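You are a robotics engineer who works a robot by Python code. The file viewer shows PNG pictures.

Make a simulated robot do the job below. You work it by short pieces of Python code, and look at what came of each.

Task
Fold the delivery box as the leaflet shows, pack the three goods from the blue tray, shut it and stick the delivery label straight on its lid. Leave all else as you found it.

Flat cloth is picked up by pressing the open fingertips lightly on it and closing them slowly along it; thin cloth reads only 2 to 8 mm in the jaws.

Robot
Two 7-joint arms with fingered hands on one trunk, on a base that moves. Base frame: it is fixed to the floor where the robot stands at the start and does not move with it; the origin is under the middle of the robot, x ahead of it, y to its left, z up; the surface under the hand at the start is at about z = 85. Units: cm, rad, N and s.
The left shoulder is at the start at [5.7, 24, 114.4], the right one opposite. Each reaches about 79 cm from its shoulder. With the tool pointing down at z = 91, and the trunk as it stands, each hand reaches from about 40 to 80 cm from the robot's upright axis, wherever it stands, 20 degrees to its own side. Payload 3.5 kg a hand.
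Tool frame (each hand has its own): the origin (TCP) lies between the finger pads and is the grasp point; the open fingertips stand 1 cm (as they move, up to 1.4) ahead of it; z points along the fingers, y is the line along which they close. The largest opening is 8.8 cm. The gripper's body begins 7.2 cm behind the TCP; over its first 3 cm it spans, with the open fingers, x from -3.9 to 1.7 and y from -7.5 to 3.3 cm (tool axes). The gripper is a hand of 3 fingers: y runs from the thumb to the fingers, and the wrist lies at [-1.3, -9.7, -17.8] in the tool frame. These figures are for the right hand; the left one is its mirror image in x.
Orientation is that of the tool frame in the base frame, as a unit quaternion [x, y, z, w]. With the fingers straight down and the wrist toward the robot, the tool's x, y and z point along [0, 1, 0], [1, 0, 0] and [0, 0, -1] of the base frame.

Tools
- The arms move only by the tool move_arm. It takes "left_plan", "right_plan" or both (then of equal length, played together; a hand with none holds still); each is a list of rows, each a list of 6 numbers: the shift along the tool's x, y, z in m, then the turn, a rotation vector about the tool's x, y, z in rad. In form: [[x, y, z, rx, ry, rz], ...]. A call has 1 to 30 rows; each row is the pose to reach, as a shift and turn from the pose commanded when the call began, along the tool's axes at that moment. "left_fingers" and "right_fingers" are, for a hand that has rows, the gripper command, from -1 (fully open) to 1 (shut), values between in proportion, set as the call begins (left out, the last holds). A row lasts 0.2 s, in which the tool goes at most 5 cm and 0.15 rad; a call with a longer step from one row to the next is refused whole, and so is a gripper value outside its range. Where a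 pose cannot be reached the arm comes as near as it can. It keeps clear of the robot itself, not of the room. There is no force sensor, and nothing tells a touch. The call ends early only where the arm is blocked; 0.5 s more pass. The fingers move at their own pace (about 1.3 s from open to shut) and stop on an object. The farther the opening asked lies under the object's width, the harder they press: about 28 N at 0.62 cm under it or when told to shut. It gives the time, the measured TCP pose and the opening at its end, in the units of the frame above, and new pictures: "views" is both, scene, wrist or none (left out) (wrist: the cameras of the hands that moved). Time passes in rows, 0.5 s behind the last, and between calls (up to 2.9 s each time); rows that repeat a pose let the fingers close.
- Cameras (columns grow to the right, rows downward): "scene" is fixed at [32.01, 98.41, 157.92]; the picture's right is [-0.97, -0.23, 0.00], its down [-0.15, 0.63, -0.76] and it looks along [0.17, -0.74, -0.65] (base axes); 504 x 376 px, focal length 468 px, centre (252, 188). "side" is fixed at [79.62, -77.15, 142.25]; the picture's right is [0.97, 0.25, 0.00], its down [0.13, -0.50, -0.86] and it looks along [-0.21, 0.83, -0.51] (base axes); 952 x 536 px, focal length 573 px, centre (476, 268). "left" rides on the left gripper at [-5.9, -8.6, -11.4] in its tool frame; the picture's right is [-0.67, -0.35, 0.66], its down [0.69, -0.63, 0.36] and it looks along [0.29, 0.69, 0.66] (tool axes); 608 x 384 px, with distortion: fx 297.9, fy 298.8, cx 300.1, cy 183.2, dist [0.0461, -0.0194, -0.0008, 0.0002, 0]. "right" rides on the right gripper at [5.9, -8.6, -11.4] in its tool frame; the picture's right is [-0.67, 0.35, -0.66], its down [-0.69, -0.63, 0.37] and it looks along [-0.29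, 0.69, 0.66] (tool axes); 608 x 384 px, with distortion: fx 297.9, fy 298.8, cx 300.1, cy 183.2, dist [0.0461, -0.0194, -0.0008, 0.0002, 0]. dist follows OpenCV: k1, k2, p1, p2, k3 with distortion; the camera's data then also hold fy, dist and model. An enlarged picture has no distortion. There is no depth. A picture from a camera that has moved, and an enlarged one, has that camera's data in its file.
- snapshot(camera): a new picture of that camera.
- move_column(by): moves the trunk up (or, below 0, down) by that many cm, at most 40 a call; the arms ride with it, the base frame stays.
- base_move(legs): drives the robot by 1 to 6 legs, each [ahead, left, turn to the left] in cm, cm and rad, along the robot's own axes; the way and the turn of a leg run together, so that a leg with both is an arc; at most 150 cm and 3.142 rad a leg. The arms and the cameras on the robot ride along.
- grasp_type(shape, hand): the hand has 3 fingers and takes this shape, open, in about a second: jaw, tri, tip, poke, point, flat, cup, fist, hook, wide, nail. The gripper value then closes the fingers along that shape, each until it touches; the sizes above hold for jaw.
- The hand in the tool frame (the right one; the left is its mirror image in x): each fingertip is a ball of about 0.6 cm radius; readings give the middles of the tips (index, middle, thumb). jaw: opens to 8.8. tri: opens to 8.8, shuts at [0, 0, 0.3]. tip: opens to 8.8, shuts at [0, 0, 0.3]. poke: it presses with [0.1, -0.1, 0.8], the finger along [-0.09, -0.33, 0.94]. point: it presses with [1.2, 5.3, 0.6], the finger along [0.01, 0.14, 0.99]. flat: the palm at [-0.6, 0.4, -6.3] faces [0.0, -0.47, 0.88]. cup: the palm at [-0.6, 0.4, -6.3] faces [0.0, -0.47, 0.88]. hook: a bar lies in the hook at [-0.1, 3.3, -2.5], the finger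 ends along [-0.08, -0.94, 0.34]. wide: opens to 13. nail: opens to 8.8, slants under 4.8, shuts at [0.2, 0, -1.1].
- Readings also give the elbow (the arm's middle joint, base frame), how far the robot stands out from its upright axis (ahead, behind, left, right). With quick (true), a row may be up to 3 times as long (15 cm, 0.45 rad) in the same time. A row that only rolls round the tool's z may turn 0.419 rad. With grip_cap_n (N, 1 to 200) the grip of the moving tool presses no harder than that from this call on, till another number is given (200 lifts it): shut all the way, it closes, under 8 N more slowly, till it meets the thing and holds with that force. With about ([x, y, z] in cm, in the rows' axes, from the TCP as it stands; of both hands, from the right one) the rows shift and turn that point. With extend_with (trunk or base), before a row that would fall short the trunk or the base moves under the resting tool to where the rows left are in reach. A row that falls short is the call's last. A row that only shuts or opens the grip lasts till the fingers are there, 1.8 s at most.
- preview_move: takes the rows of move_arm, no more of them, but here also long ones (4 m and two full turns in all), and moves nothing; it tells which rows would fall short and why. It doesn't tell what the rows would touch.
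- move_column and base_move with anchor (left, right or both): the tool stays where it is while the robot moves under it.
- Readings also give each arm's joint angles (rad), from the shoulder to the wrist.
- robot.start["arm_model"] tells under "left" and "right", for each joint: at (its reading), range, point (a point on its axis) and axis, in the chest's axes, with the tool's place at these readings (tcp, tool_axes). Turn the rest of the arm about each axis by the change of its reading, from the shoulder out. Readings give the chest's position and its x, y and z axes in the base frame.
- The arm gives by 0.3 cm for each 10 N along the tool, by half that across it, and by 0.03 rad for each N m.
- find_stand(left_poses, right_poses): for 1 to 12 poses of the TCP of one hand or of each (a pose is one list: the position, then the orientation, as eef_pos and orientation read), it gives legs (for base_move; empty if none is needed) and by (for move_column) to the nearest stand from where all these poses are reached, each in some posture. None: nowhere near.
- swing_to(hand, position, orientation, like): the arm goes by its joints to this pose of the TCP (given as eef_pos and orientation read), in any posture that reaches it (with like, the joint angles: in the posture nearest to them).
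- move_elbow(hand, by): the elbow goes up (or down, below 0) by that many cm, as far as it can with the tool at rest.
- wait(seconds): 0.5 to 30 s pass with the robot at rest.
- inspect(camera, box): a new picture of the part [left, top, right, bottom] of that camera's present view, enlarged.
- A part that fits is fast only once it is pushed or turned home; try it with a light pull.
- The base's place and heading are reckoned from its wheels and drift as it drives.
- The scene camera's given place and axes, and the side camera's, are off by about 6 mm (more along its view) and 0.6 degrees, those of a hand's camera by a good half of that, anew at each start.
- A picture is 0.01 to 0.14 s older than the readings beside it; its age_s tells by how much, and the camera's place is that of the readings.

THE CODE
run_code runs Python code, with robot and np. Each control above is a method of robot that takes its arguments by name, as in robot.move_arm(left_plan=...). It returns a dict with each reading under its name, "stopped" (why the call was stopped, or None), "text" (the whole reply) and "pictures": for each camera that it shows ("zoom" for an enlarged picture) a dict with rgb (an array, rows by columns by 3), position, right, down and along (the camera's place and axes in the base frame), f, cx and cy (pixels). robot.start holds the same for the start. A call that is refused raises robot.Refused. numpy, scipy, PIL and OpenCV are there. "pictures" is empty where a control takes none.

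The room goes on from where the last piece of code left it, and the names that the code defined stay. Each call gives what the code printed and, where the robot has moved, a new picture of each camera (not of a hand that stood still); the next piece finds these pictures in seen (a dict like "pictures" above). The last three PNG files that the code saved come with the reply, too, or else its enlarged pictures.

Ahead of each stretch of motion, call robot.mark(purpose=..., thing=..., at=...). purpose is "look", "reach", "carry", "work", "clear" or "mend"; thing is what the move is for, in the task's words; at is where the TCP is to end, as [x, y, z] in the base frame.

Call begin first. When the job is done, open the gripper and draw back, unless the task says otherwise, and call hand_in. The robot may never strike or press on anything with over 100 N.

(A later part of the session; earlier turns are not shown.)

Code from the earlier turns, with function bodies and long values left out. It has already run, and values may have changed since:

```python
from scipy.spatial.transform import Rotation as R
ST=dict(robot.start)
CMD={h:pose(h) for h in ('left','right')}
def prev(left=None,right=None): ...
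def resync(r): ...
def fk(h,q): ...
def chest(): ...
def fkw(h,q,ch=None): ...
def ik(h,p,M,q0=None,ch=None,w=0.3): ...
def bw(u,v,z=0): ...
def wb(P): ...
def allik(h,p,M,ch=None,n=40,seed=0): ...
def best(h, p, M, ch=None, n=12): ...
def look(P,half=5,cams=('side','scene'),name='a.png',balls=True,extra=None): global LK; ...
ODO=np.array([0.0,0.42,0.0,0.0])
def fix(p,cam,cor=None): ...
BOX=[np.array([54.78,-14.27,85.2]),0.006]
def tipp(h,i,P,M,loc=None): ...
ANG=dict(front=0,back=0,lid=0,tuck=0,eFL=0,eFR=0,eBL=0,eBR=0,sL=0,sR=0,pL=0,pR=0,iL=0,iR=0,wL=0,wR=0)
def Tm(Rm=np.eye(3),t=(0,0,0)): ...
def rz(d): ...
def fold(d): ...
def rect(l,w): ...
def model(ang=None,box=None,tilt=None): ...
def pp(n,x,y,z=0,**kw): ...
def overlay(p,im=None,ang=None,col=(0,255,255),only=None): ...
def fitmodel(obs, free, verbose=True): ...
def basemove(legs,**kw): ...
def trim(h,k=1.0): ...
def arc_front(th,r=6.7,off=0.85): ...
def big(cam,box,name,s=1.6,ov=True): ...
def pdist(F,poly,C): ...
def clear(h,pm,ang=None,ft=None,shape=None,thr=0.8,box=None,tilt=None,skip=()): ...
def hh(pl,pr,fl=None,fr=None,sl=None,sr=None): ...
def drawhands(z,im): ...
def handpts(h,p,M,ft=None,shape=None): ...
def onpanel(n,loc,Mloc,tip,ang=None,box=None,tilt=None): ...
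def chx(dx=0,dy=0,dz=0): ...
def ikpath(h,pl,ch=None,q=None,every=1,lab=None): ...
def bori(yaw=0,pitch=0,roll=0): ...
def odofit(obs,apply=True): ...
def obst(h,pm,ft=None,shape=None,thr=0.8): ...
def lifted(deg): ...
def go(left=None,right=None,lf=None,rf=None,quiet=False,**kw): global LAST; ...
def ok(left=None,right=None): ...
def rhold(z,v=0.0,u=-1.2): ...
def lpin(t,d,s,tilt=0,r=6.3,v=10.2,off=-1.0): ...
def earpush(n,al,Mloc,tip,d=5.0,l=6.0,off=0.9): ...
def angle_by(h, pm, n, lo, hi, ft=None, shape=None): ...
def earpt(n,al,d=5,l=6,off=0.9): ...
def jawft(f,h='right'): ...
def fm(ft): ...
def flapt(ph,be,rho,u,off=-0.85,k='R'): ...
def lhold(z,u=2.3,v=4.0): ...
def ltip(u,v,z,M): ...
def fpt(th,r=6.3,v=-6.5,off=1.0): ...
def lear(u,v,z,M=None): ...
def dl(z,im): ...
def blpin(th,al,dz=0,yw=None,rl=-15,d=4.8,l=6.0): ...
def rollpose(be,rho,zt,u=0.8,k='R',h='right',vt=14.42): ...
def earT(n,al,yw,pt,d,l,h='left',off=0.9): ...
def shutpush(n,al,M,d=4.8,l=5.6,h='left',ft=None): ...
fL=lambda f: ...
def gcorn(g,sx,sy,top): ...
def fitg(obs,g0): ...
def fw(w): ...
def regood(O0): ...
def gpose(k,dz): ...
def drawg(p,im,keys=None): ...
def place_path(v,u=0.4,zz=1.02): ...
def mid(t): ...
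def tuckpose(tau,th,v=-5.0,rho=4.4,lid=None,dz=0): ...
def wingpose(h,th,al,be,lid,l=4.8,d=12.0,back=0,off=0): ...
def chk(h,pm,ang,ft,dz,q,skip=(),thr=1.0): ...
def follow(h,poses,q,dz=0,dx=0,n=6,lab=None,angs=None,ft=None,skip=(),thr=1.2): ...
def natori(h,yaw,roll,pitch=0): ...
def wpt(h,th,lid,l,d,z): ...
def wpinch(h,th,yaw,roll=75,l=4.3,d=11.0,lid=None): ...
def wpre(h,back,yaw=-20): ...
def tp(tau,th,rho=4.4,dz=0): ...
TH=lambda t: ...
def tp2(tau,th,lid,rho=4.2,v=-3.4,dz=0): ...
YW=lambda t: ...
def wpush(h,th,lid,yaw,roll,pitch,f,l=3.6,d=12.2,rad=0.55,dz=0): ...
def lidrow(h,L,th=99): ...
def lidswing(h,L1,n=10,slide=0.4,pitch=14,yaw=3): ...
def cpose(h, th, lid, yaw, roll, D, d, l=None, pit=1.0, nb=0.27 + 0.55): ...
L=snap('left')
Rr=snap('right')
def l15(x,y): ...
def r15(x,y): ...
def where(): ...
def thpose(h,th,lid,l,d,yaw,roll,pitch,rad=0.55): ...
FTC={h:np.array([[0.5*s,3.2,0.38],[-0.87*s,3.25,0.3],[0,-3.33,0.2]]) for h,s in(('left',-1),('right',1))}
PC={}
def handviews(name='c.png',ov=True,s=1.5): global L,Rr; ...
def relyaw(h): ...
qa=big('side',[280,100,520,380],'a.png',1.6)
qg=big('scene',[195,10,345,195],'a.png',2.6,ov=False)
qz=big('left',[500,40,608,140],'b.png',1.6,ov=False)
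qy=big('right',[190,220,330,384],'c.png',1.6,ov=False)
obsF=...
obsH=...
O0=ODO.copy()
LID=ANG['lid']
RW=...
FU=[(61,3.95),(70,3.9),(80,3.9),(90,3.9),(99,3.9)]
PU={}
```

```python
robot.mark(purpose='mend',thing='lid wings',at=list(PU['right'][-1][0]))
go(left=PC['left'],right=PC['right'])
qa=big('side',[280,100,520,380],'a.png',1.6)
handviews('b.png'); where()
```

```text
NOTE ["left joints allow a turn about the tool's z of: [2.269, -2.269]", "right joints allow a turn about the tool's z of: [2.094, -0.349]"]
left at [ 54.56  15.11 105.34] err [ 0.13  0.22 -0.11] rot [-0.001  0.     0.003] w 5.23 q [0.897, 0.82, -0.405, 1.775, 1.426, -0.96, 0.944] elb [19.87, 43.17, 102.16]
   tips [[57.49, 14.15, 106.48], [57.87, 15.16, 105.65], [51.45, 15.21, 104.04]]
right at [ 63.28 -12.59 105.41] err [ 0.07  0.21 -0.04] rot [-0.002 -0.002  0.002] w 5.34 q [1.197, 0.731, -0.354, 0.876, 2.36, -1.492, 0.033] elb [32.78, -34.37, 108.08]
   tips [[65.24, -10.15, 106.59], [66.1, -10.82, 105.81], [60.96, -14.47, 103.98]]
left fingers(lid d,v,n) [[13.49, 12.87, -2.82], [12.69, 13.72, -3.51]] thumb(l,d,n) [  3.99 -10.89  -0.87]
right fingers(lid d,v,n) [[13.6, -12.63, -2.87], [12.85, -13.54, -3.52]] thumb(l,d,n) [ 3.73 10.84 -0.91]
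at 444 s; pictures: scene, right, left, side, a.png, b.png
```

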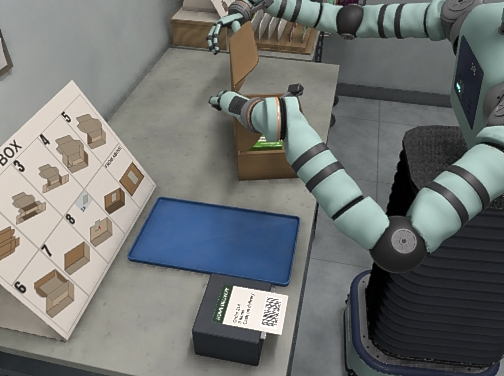

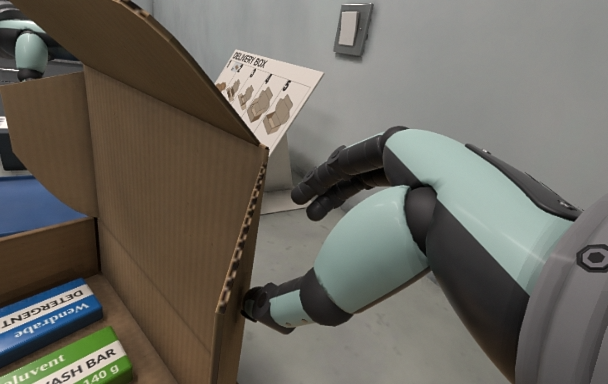

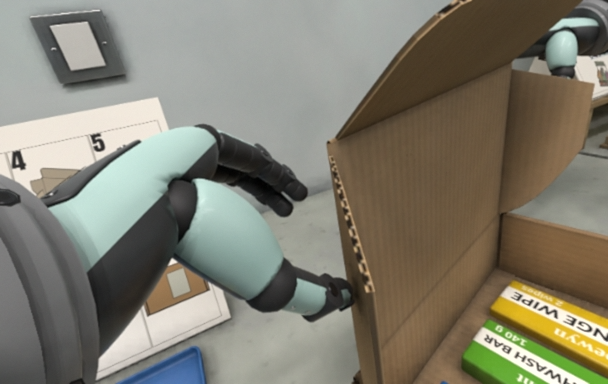

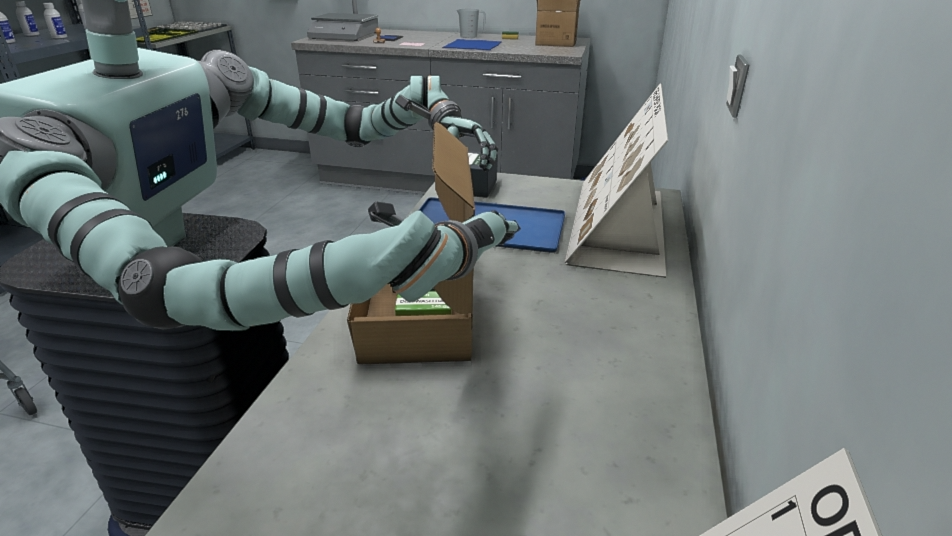

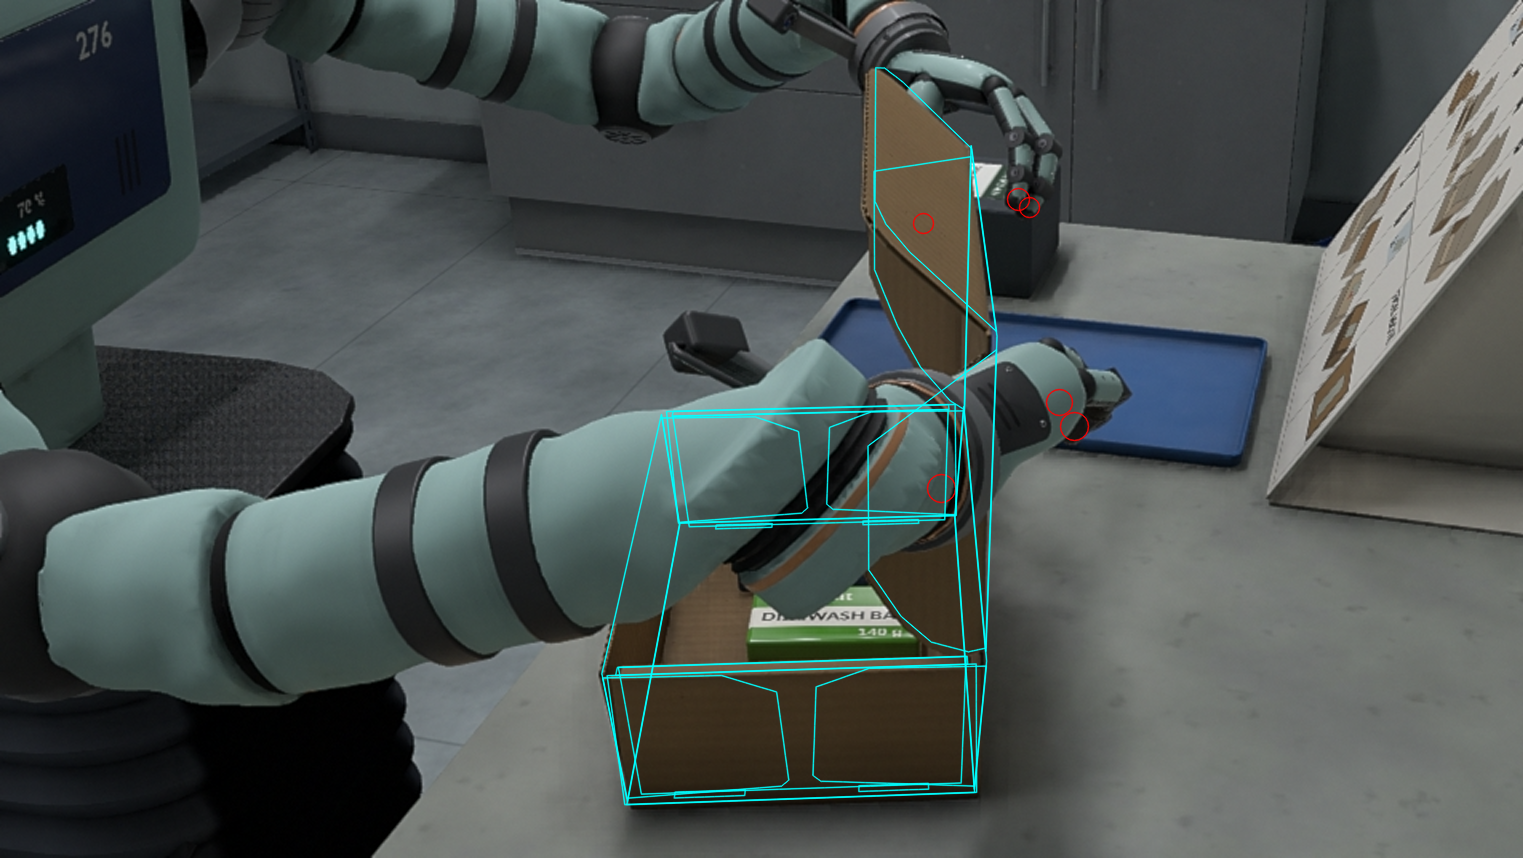

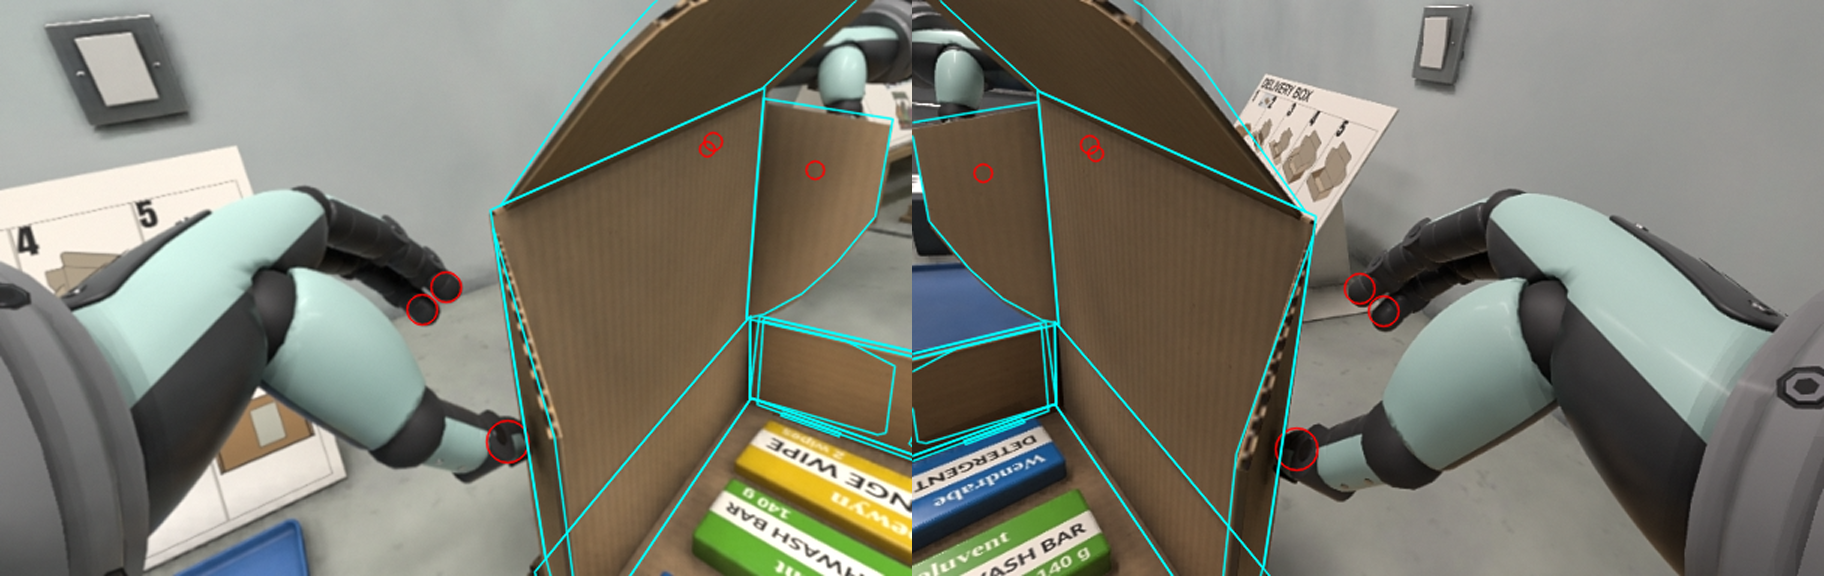

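```python
ANG['lid']=3.6
for h in PU: PU[h]=[thpose(h,t,3.6,l,11.0,21,50,22,0.6) for t,l in FU]
robot.mark(purpose='work',thing='lid wings',at=list(PU['right'][-1][0]))
go(left=PU['left'],right=PU['right'])
ANG['wL']=ANG['wR']=96
qa=big('side',[280,100,520,380],'a.png',1.6)
handviews('b.png'); where()
```

```text
NOTE ["left joints allow a turn about the tool's z of: [2.443, -2.269]", "right joints allow a turn about the tool's z of: [2.269, -0.524]"]
left at [ 54.    11.97 105.3 ] err [ 0.11  0.19 -0.14] rot [-0.003  0.002 -0.001] w 5.44 q [0.915, 0.766, -0.438, 1.826, 1.295, -0.983, 1.082] elb [20.76, 41.88, 101.48]
   tips [[56.94, 11.06, 106.45], [57.31, 12.07, 105.61], [50.89, 12.1, 103.84]]
right at [ 60.88 -10.48 105.31] err [-0.07  0.04 -0.13] rot [-0.004  0.001  0.003] w 5.3 q [1.112, 0.756, -0.365, 1.1, 2.295, -1.382, 0.12] elb [31.69, -35.88, 106.2]
   tips [[62.84, -8.03, 106.48], [63.7, -8.71, 105.7], [58.5, -12.43, 103.88]]
left fingers(lid d,v,n) [[13.4, 10.08, -1.55], [12.57, 10.94, -2.22]] thumb(l,d,n) [  3.79 -10.71  -0.81]
right fingers(lid d,v,n) [[13.42, -9.89, -1.41], [12.66, -10.8, -2.05]] thumb(l,d,n) [ 3.95 10.74 -0.7 ]
at 445 s; pictures: scene, right, left, side, a.png, b.png
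```

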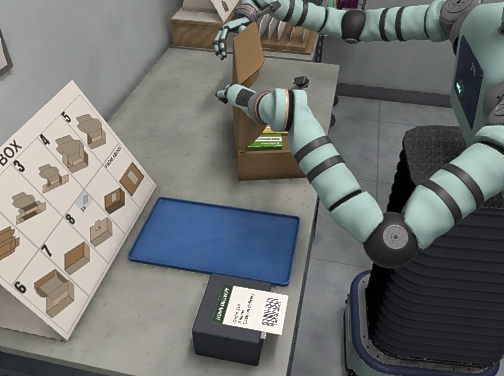

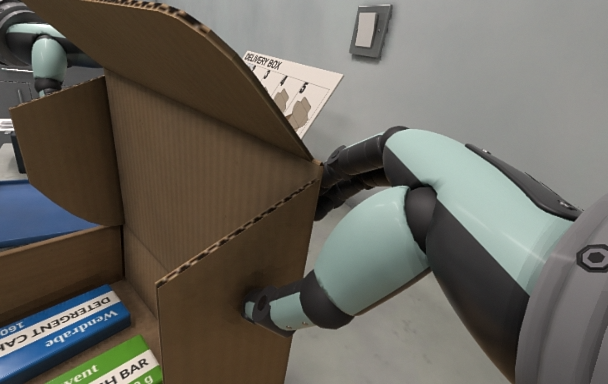

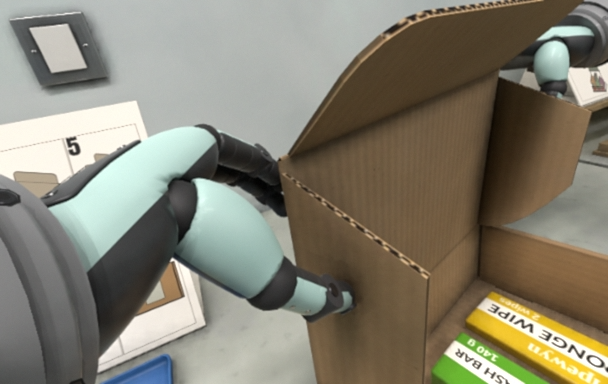

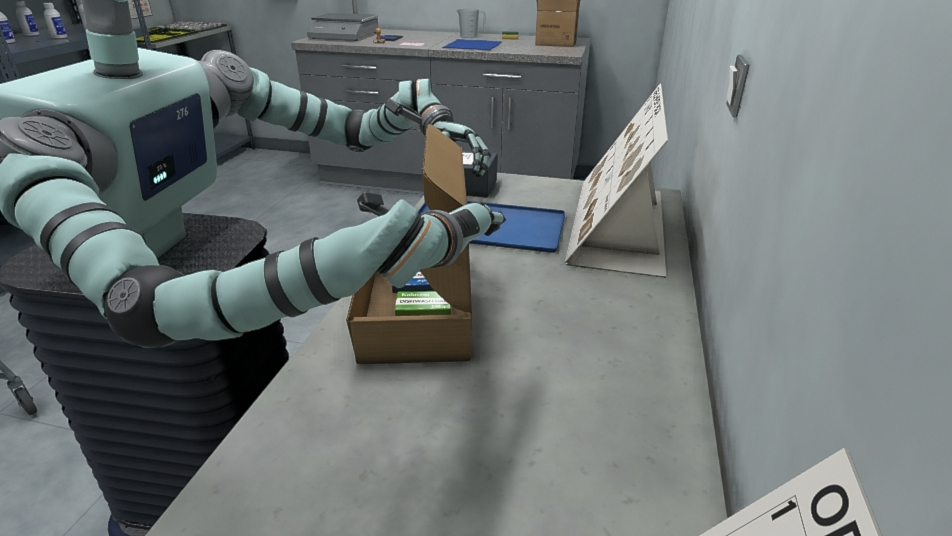

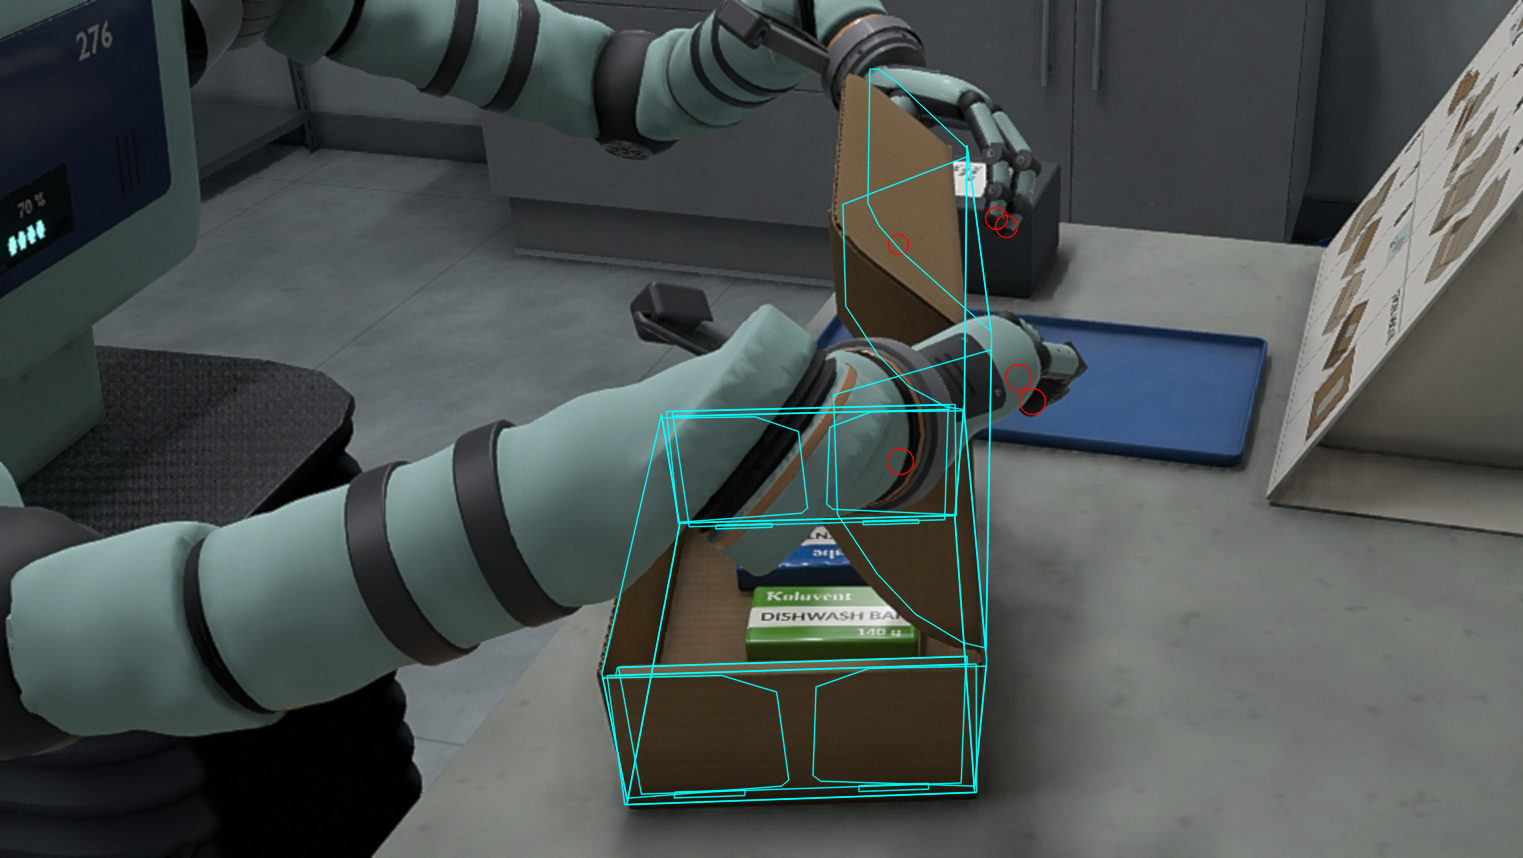

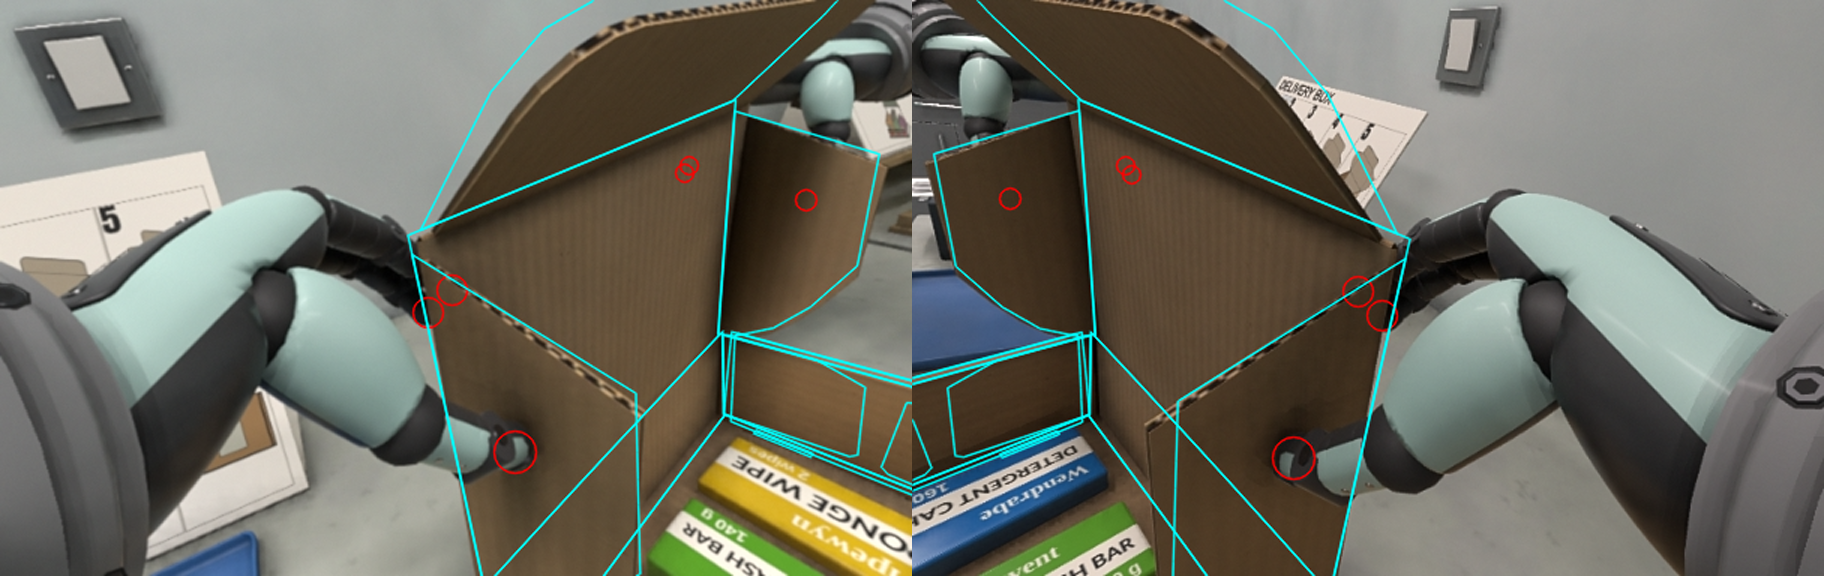

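```python
obsH=[(L,l15(420,238),'lid',(16.75,12.5,-0.13)),(L,l15(642,412),'wL',(7,-13.6,-0.13)),(L,l15(423,259),'wL',(0,-16.1,-0.13)),(L,l15(861,277),'wR',(7,7.4)),(L,l15(885,167),'wR',(7,13.6)),(L,l15(746,117),'wR',(0,16.1)),(L,l15(720,336),'lid',(0.1,-12.5)),
(Rr,r15(1392,244),'lid',(16.75,-12.5,-0.13)),(Rr,r15(1148,426),'wR',(7,13.6,-0.13)),(Rr,r15(1390,266),'wR',(0,16.1,-0.13)),(Rr,r15(928,167),'wL',(7,-13.6)),(Rr,r15(1070,114),'wL',(0,-16.1)),(Rr,r15(1095,337),'lid',(0.1,12.5))]
obsF=[(qa,(629,807),'base',(-8.75,-13.8,-0.25)),(qa,(978,797),'base',(8.75,-13.8,-0.25)),(qa,(951,147),'lid',(16.75,12.3,-0.13)),(qa,(600,676),'front',(7.85,13.3,-0.13))]
fitmodel(obsH+obsF,['xy','yaw','lid','wL','wR']); where()
def cswing(h,rows):
    # rows: (lid, index d, index n, hand pitch change)
    F0=model()[0]['lid']; p,M=CMD[h]; t=np.array(ST[h+'_fingertips'][0]); loc=F0[:3,:3].T@(p+M@t-F0[:3,3]); ax=F0[:3,1]*np.sign(F0[:3,1][1]); out=[]
    print(h,'index now',np.round(loc,2))
    for Ld,d,n,dp in rows:
        F=model({'lid':Ld})[0]['lid']; Q=F[:3,:3]@np.array([d,loc[1],n])+F[:3,3]
        N=R.from_rotvec(-ax*np.radians(dp)).as_matrix()@M; out.append((Q-N@t,N))
    return out
L0=ANG['lid']
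rows=[(L0+1,13.15,-1.6,1),(L0+2,12.85,-1.1,2),(L0+5,12.6,-0.8,5),(L0+9,12.4,-0.8,9),(L0+13,12.25,-0.8,13),(L0+17,12.1,-0.8,17),(L0+21,12.0,-0.8,21),(L0+25,11.9,-0.8,24)]
PL={h:cswing(h,rows) for h in('left','right')}
for h,n in(('left','wL'),('right','wR')):
    pm=PL[h][-1]; F=model({'lid':rows[-1][0],n:97})[0]; T=FTC[h]@pm[1].T+pm[0]
    print(h,np.round((T[2]-F[n][:3,3])@F[n][:3,:3],2),clear(h,pm,{'lid':rows[-1][0],n:97},thr=1.0))
print(ok(left=PL['left'],right=PL['right']))
```

```text
BOX [array([49.554, -1.755, 85.2  ]), np.float64(0.3021279189209393)] tilt [0 0] {'lid': 6.4, 'wL': 98.5, 'wR': 99.1} res [-0.11  0.01  0.37  0.   -0.11  0.05 -0.08 -0.08  0.27 -0.18  0.12 -0.38 -0.23 -0.06  0.13 -0.07 -0.05 -0.22  0.09 -0.05 -0.18 -0.25 -0.15 -0.24  0.2  -0.18
 -0.13  0.15  0.01  0.08  0.39 -0.02  0.05 -0.18]
left fingers(lid d,v,n) [[13.31, 10.03, -2.04], [12.46, 10.89, -2.66]] thumb(l,d,n) [  3.42 -10.89  -0.85]
right fingers(lid d,v,n) [[13.34, -9.94, -1.99], [12.54, -10.85, -2.59]] thumb(l,d,n) [ 3.44 10.93 -0.91]
left index now [13.46  9.89 -1.87]
right index now [ 13.48 -10.02  -2.04]
left [ 4.68 -9.72 -0.75] f0-lid 0.2, tip0-lid -0.0, f1-lid 0.8, tip1-lid 0.6, f0-wL 0.6, th-wL 0.5, tip2-wL -0.1
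right [ 4.72  9.7  -0.91] f0-lid 0.2, tip0-lid -0.0, f1-lid 0.8, tip1-lid 0.5, f0-wR 0.6, th-wR 0.7, tip2-wR 0.1
every row is in reach
left fingertips at the last pose, as now bent (base frame): [[51.1, 9.1, 104.0], [51.8, 10.3, 103.5], [46.5, 10.6, 99.4]]
right fingertips at the last pose, as now bent (base frame): [[57.0, -9.7, 104.0], [58.1, -10.3, 103.5], [54.1, -13.6, 99.4]]
True
at 445 s; pictures: scene, side
```

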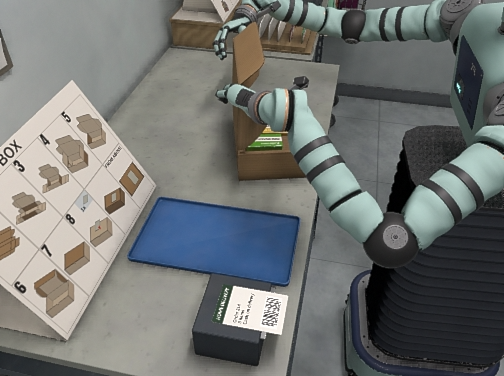

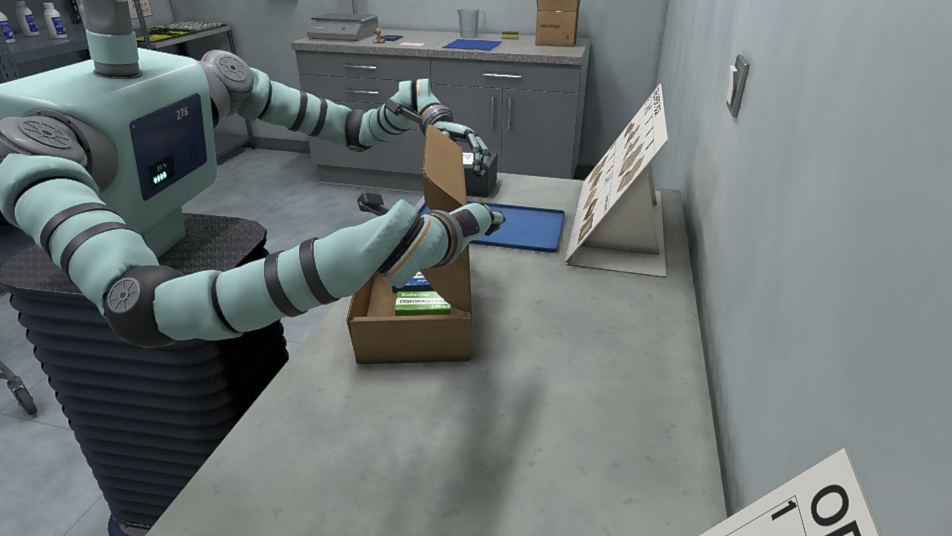

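```python
robot.mark(purpose='work',thing='lid',at=list(PL['right'][-1][0]))
go(left=PL['left'],right=PL['right'])
ANG['lid']=rows[-1][0]; ANG['wL']=ANG['wR']=97
qa=big('side',[280,100,520,380],'a.png',1.6)
handviews('b.png'); where()
```

```text
NOTE ["left joints allow a turn about the tool's z of: [0.524, -1.396]", "right joints allow a turn about the tool's z of: [2.967, -1.222]"]
left at [ 48.67  10.25 102.03] err [-0.05  0.08  0.06] rot [-0.001  0.003  0.003] w 5.27 q [0.607, 0.67, -0.417, 2.105, 0.747, -0.763, 0.918] elb [14.81, 40.92, 94.06]
   tips [[50.92, 9.16, 104.21], [51.59, 10.24, 103.61], [46.31, 10.56, 99.75]]
right at [ 55.55 -11.98 102.03] err [-0.09  0.2   0.11] rot [-0.002 -0.005 -0.005] w 5.41 q [0.707, 0.705, -0.11, 1.51, 2.206, -1.155, -0.29] elb [24.47, -39.01, 97.05]
   tips [[56.84, -9.75, 104.17], [57.96, -10.36, 103.71], [53.83, -13.55, 99.58]]
left fingers(lid d,v,n) [[12.07, 10.02, -0.84], [11.09, 10.84, -1.42]] thumb(l,d,n) [ 4.68 -9.89 -0.8 ]
right fingers(lid d,v,n) [[12.01, -9.8, -0.83], [11.21, -10.71, -1.42]] thumb(l,d,n) [ 4.77  9.73 -0.62]
at 448 s; pictures: scene, right, left, side, a.png, b.png
```

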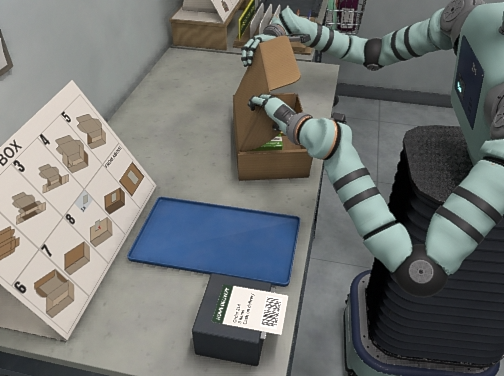

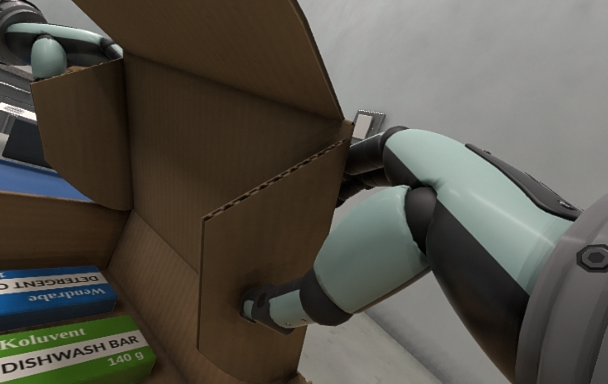

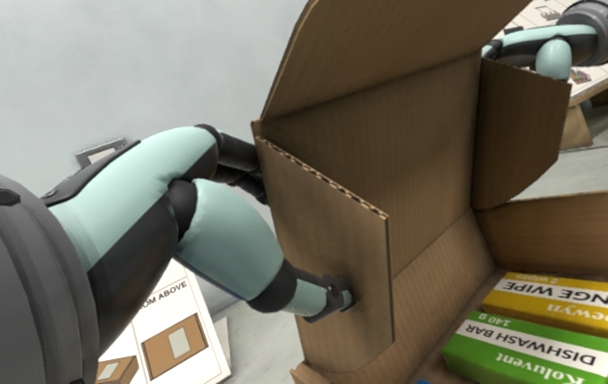

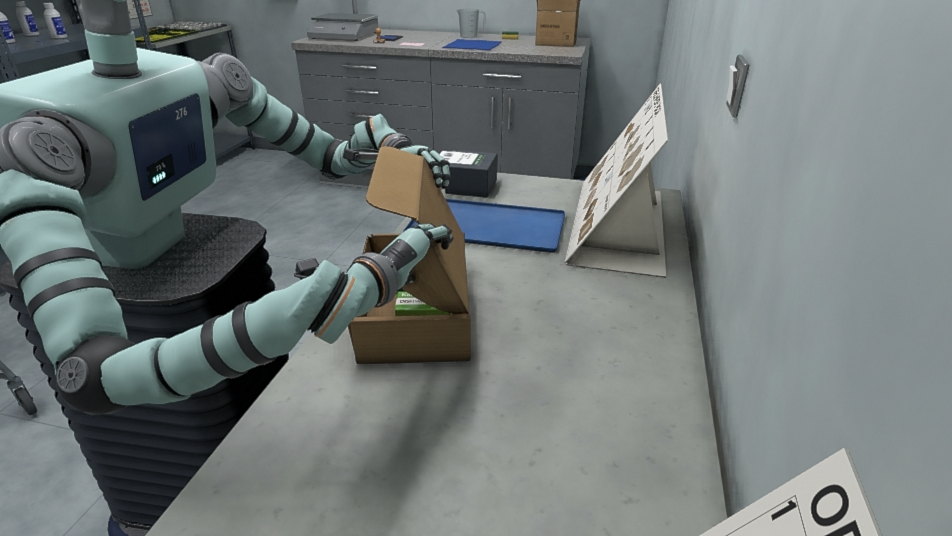

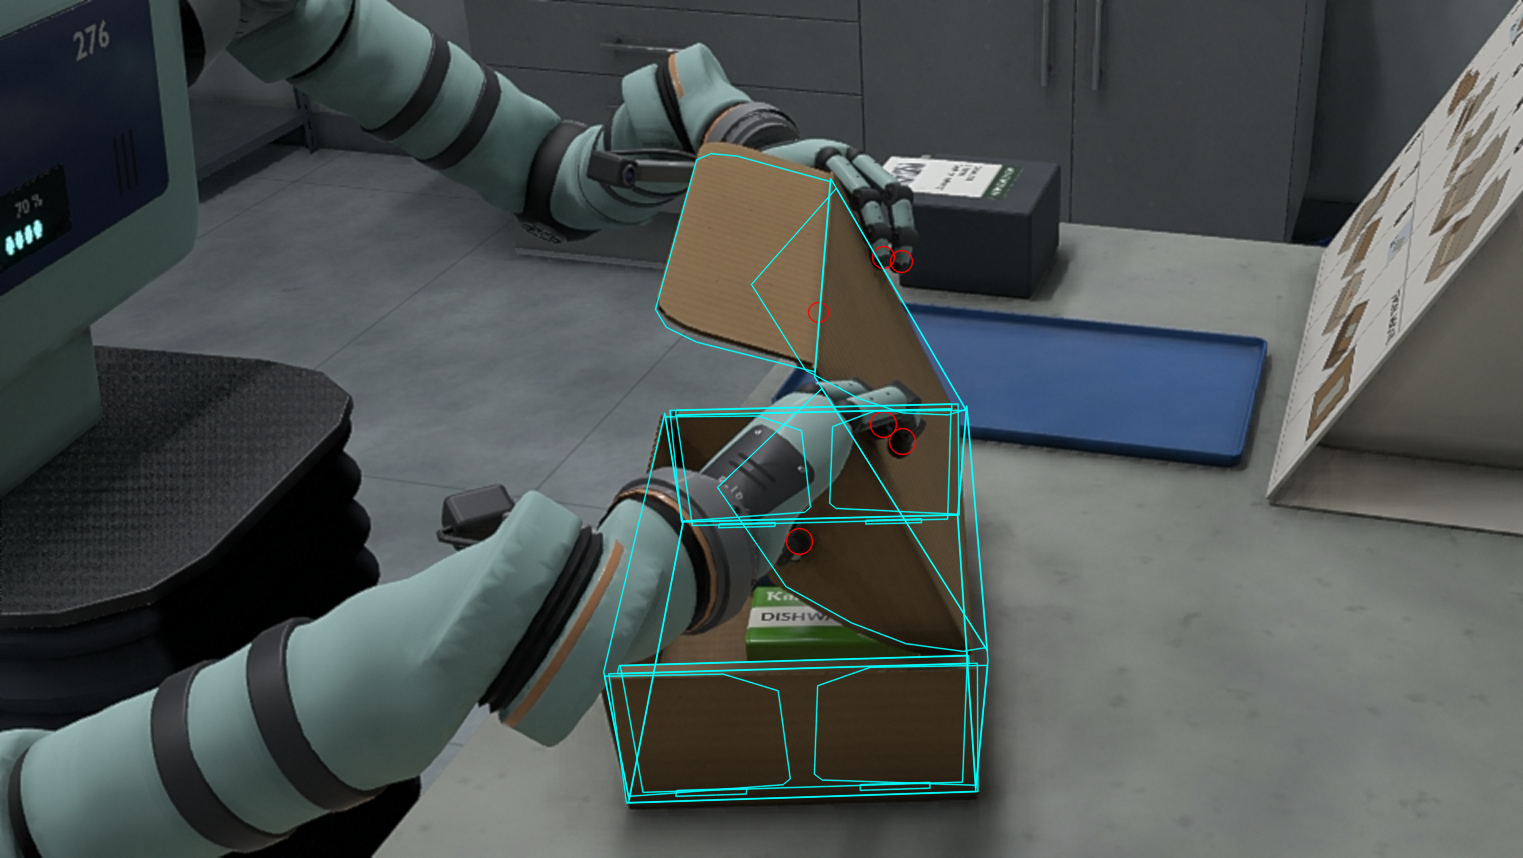

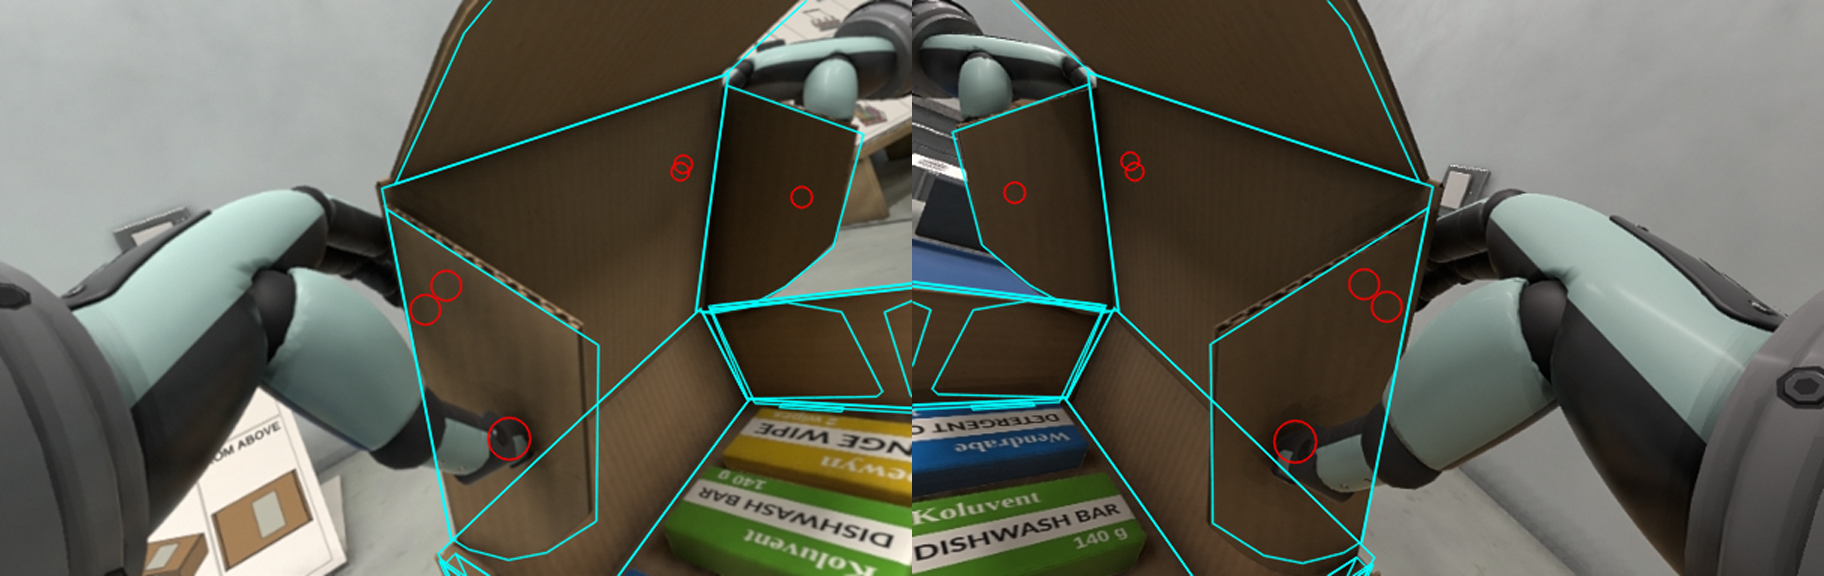

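```python
L0=ANG['lid']
rows=[(L0+(60-L0)*k,11.9-0.25*k,-0.8,(60-L0-9)*k) for k in np.arange(1,7)/6]
PL={h:cswing(h,rows) for h in('left','right')}
for h,n in(('left','wL'),('right','wR')):
    pm=PL[h][-1]; F=model({'lid':58.5,n:97})[0]; T=FTC[h]@pm[1].T+pm[0]
    print(h,np.round((T[2]-F[n][:3,3])@F[n][:3,:3],2),np.round(wb(T[2]),2),clear(h,pm,{'lid':58.5,n:97},thr=1.5))
if ok(left=PL['left'],right=PL['right']):
    robot.mark(purpose='work',thing='lid',at=list(PL['right'][-1][0]))
    go(left=PL['left'],right=PL['right'])
    ANG['lid']=58.5
    qa=big('side',[280,150,520,380],'a.png',1.6)
    handviews('b.png'); where()
```

```text
left index now [12.01  9.92 -0.82]
right index now [ 11.9  -10.02  -0.8 ]
left [  5.26 -10.13  -0.82] [-2.05 12.67  9.53] f0-lid -0.0, tip0-lid -0.4, f1-lid 0.4, tip1-lid 0.1, f0-wL 0.8, f1-wL 1.1, tip1-wL 1.4, th-wL 0.5, tip2-wL -0.1, tip2-sL 1.3, th-pL 1.3, tip2-pL 0.9, tip2-iL 1.1
right [ 5.26 10.21 -0.97] [ -2.13 -12.82   9.56] f0-lid -0.1, tip0-lid -0.4, f1-lid 0.5, tip1-lid 0.1, f0-wR 0.8, f1-wR 1.0, tip1-wR 1.3, th-wR 0.6, tip2-wR 0.1, th-sR 1.4, tip2-sR 1.2, th-pR 1.2, tip2-pR 0.7, th-iR 1.5, tip2-iR 1.0
every row is in reach
left fingertips at the last pose, as now bent (base frame): [[46.8, 7.8, 100.3], [47.7, 9.0, 100.0], [43.9, 9.8, 94.7]]
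right fingertips at the last pose, as now bent (base frame): [[52.7, -11.1, 100.3], [54.0, -11.6, 100.1], [51.4, -14.3, 94.6]]
NOTE ["left joints allow a turn about the tool's z of: [3.491, -0.698]", "right joints allow a turn about the tool's z of: [0.698, -3.665]"]
left at [45.31  9.17 97.63] err [ 0.04  0.07 -0.03] rot [0.    0.001 0.006] w 5.5 q [0.36, 0.576, -0.469, 2.133, 0.33, -0.37, 0.599] elb [8.24, 38.86, 89.43]
   tips [[46.7, 7.78, 100.3], [47.57, 8.95, 100.06], [43.88, 9.73, 94.69]]
right at [ 52.08 -13.14  97.73] err [-0.07  0.13  0.04] rot [-0.003  0.001 -0.007] w 5.22 q [0.476, 0.513, 0.07, 1.592, 2.299, -1.211, -0.759] elb [18.76, -36.38, 90.83]
   tips [[52.56, -11.24, 100.44], [53.81, -11.73, 100.24], [51.26, -14.51, 94.85]]
left fingers(lid d,v,n) [[11.66, 9.95, -0.46], [10.56, 10.81, -0.96]] thumb(l,d,n) [  5.26 -10.06  -0.8 ]
right fingers(lid d,v,n) [[11.79, -9.95, -0.54], [10.82, -10.78, -0.99]] thumb(l,d,n) [ 5.23 10.3  -0.83]
at 449 s; pictures: scene, right, left, side, a.png, b.png
```

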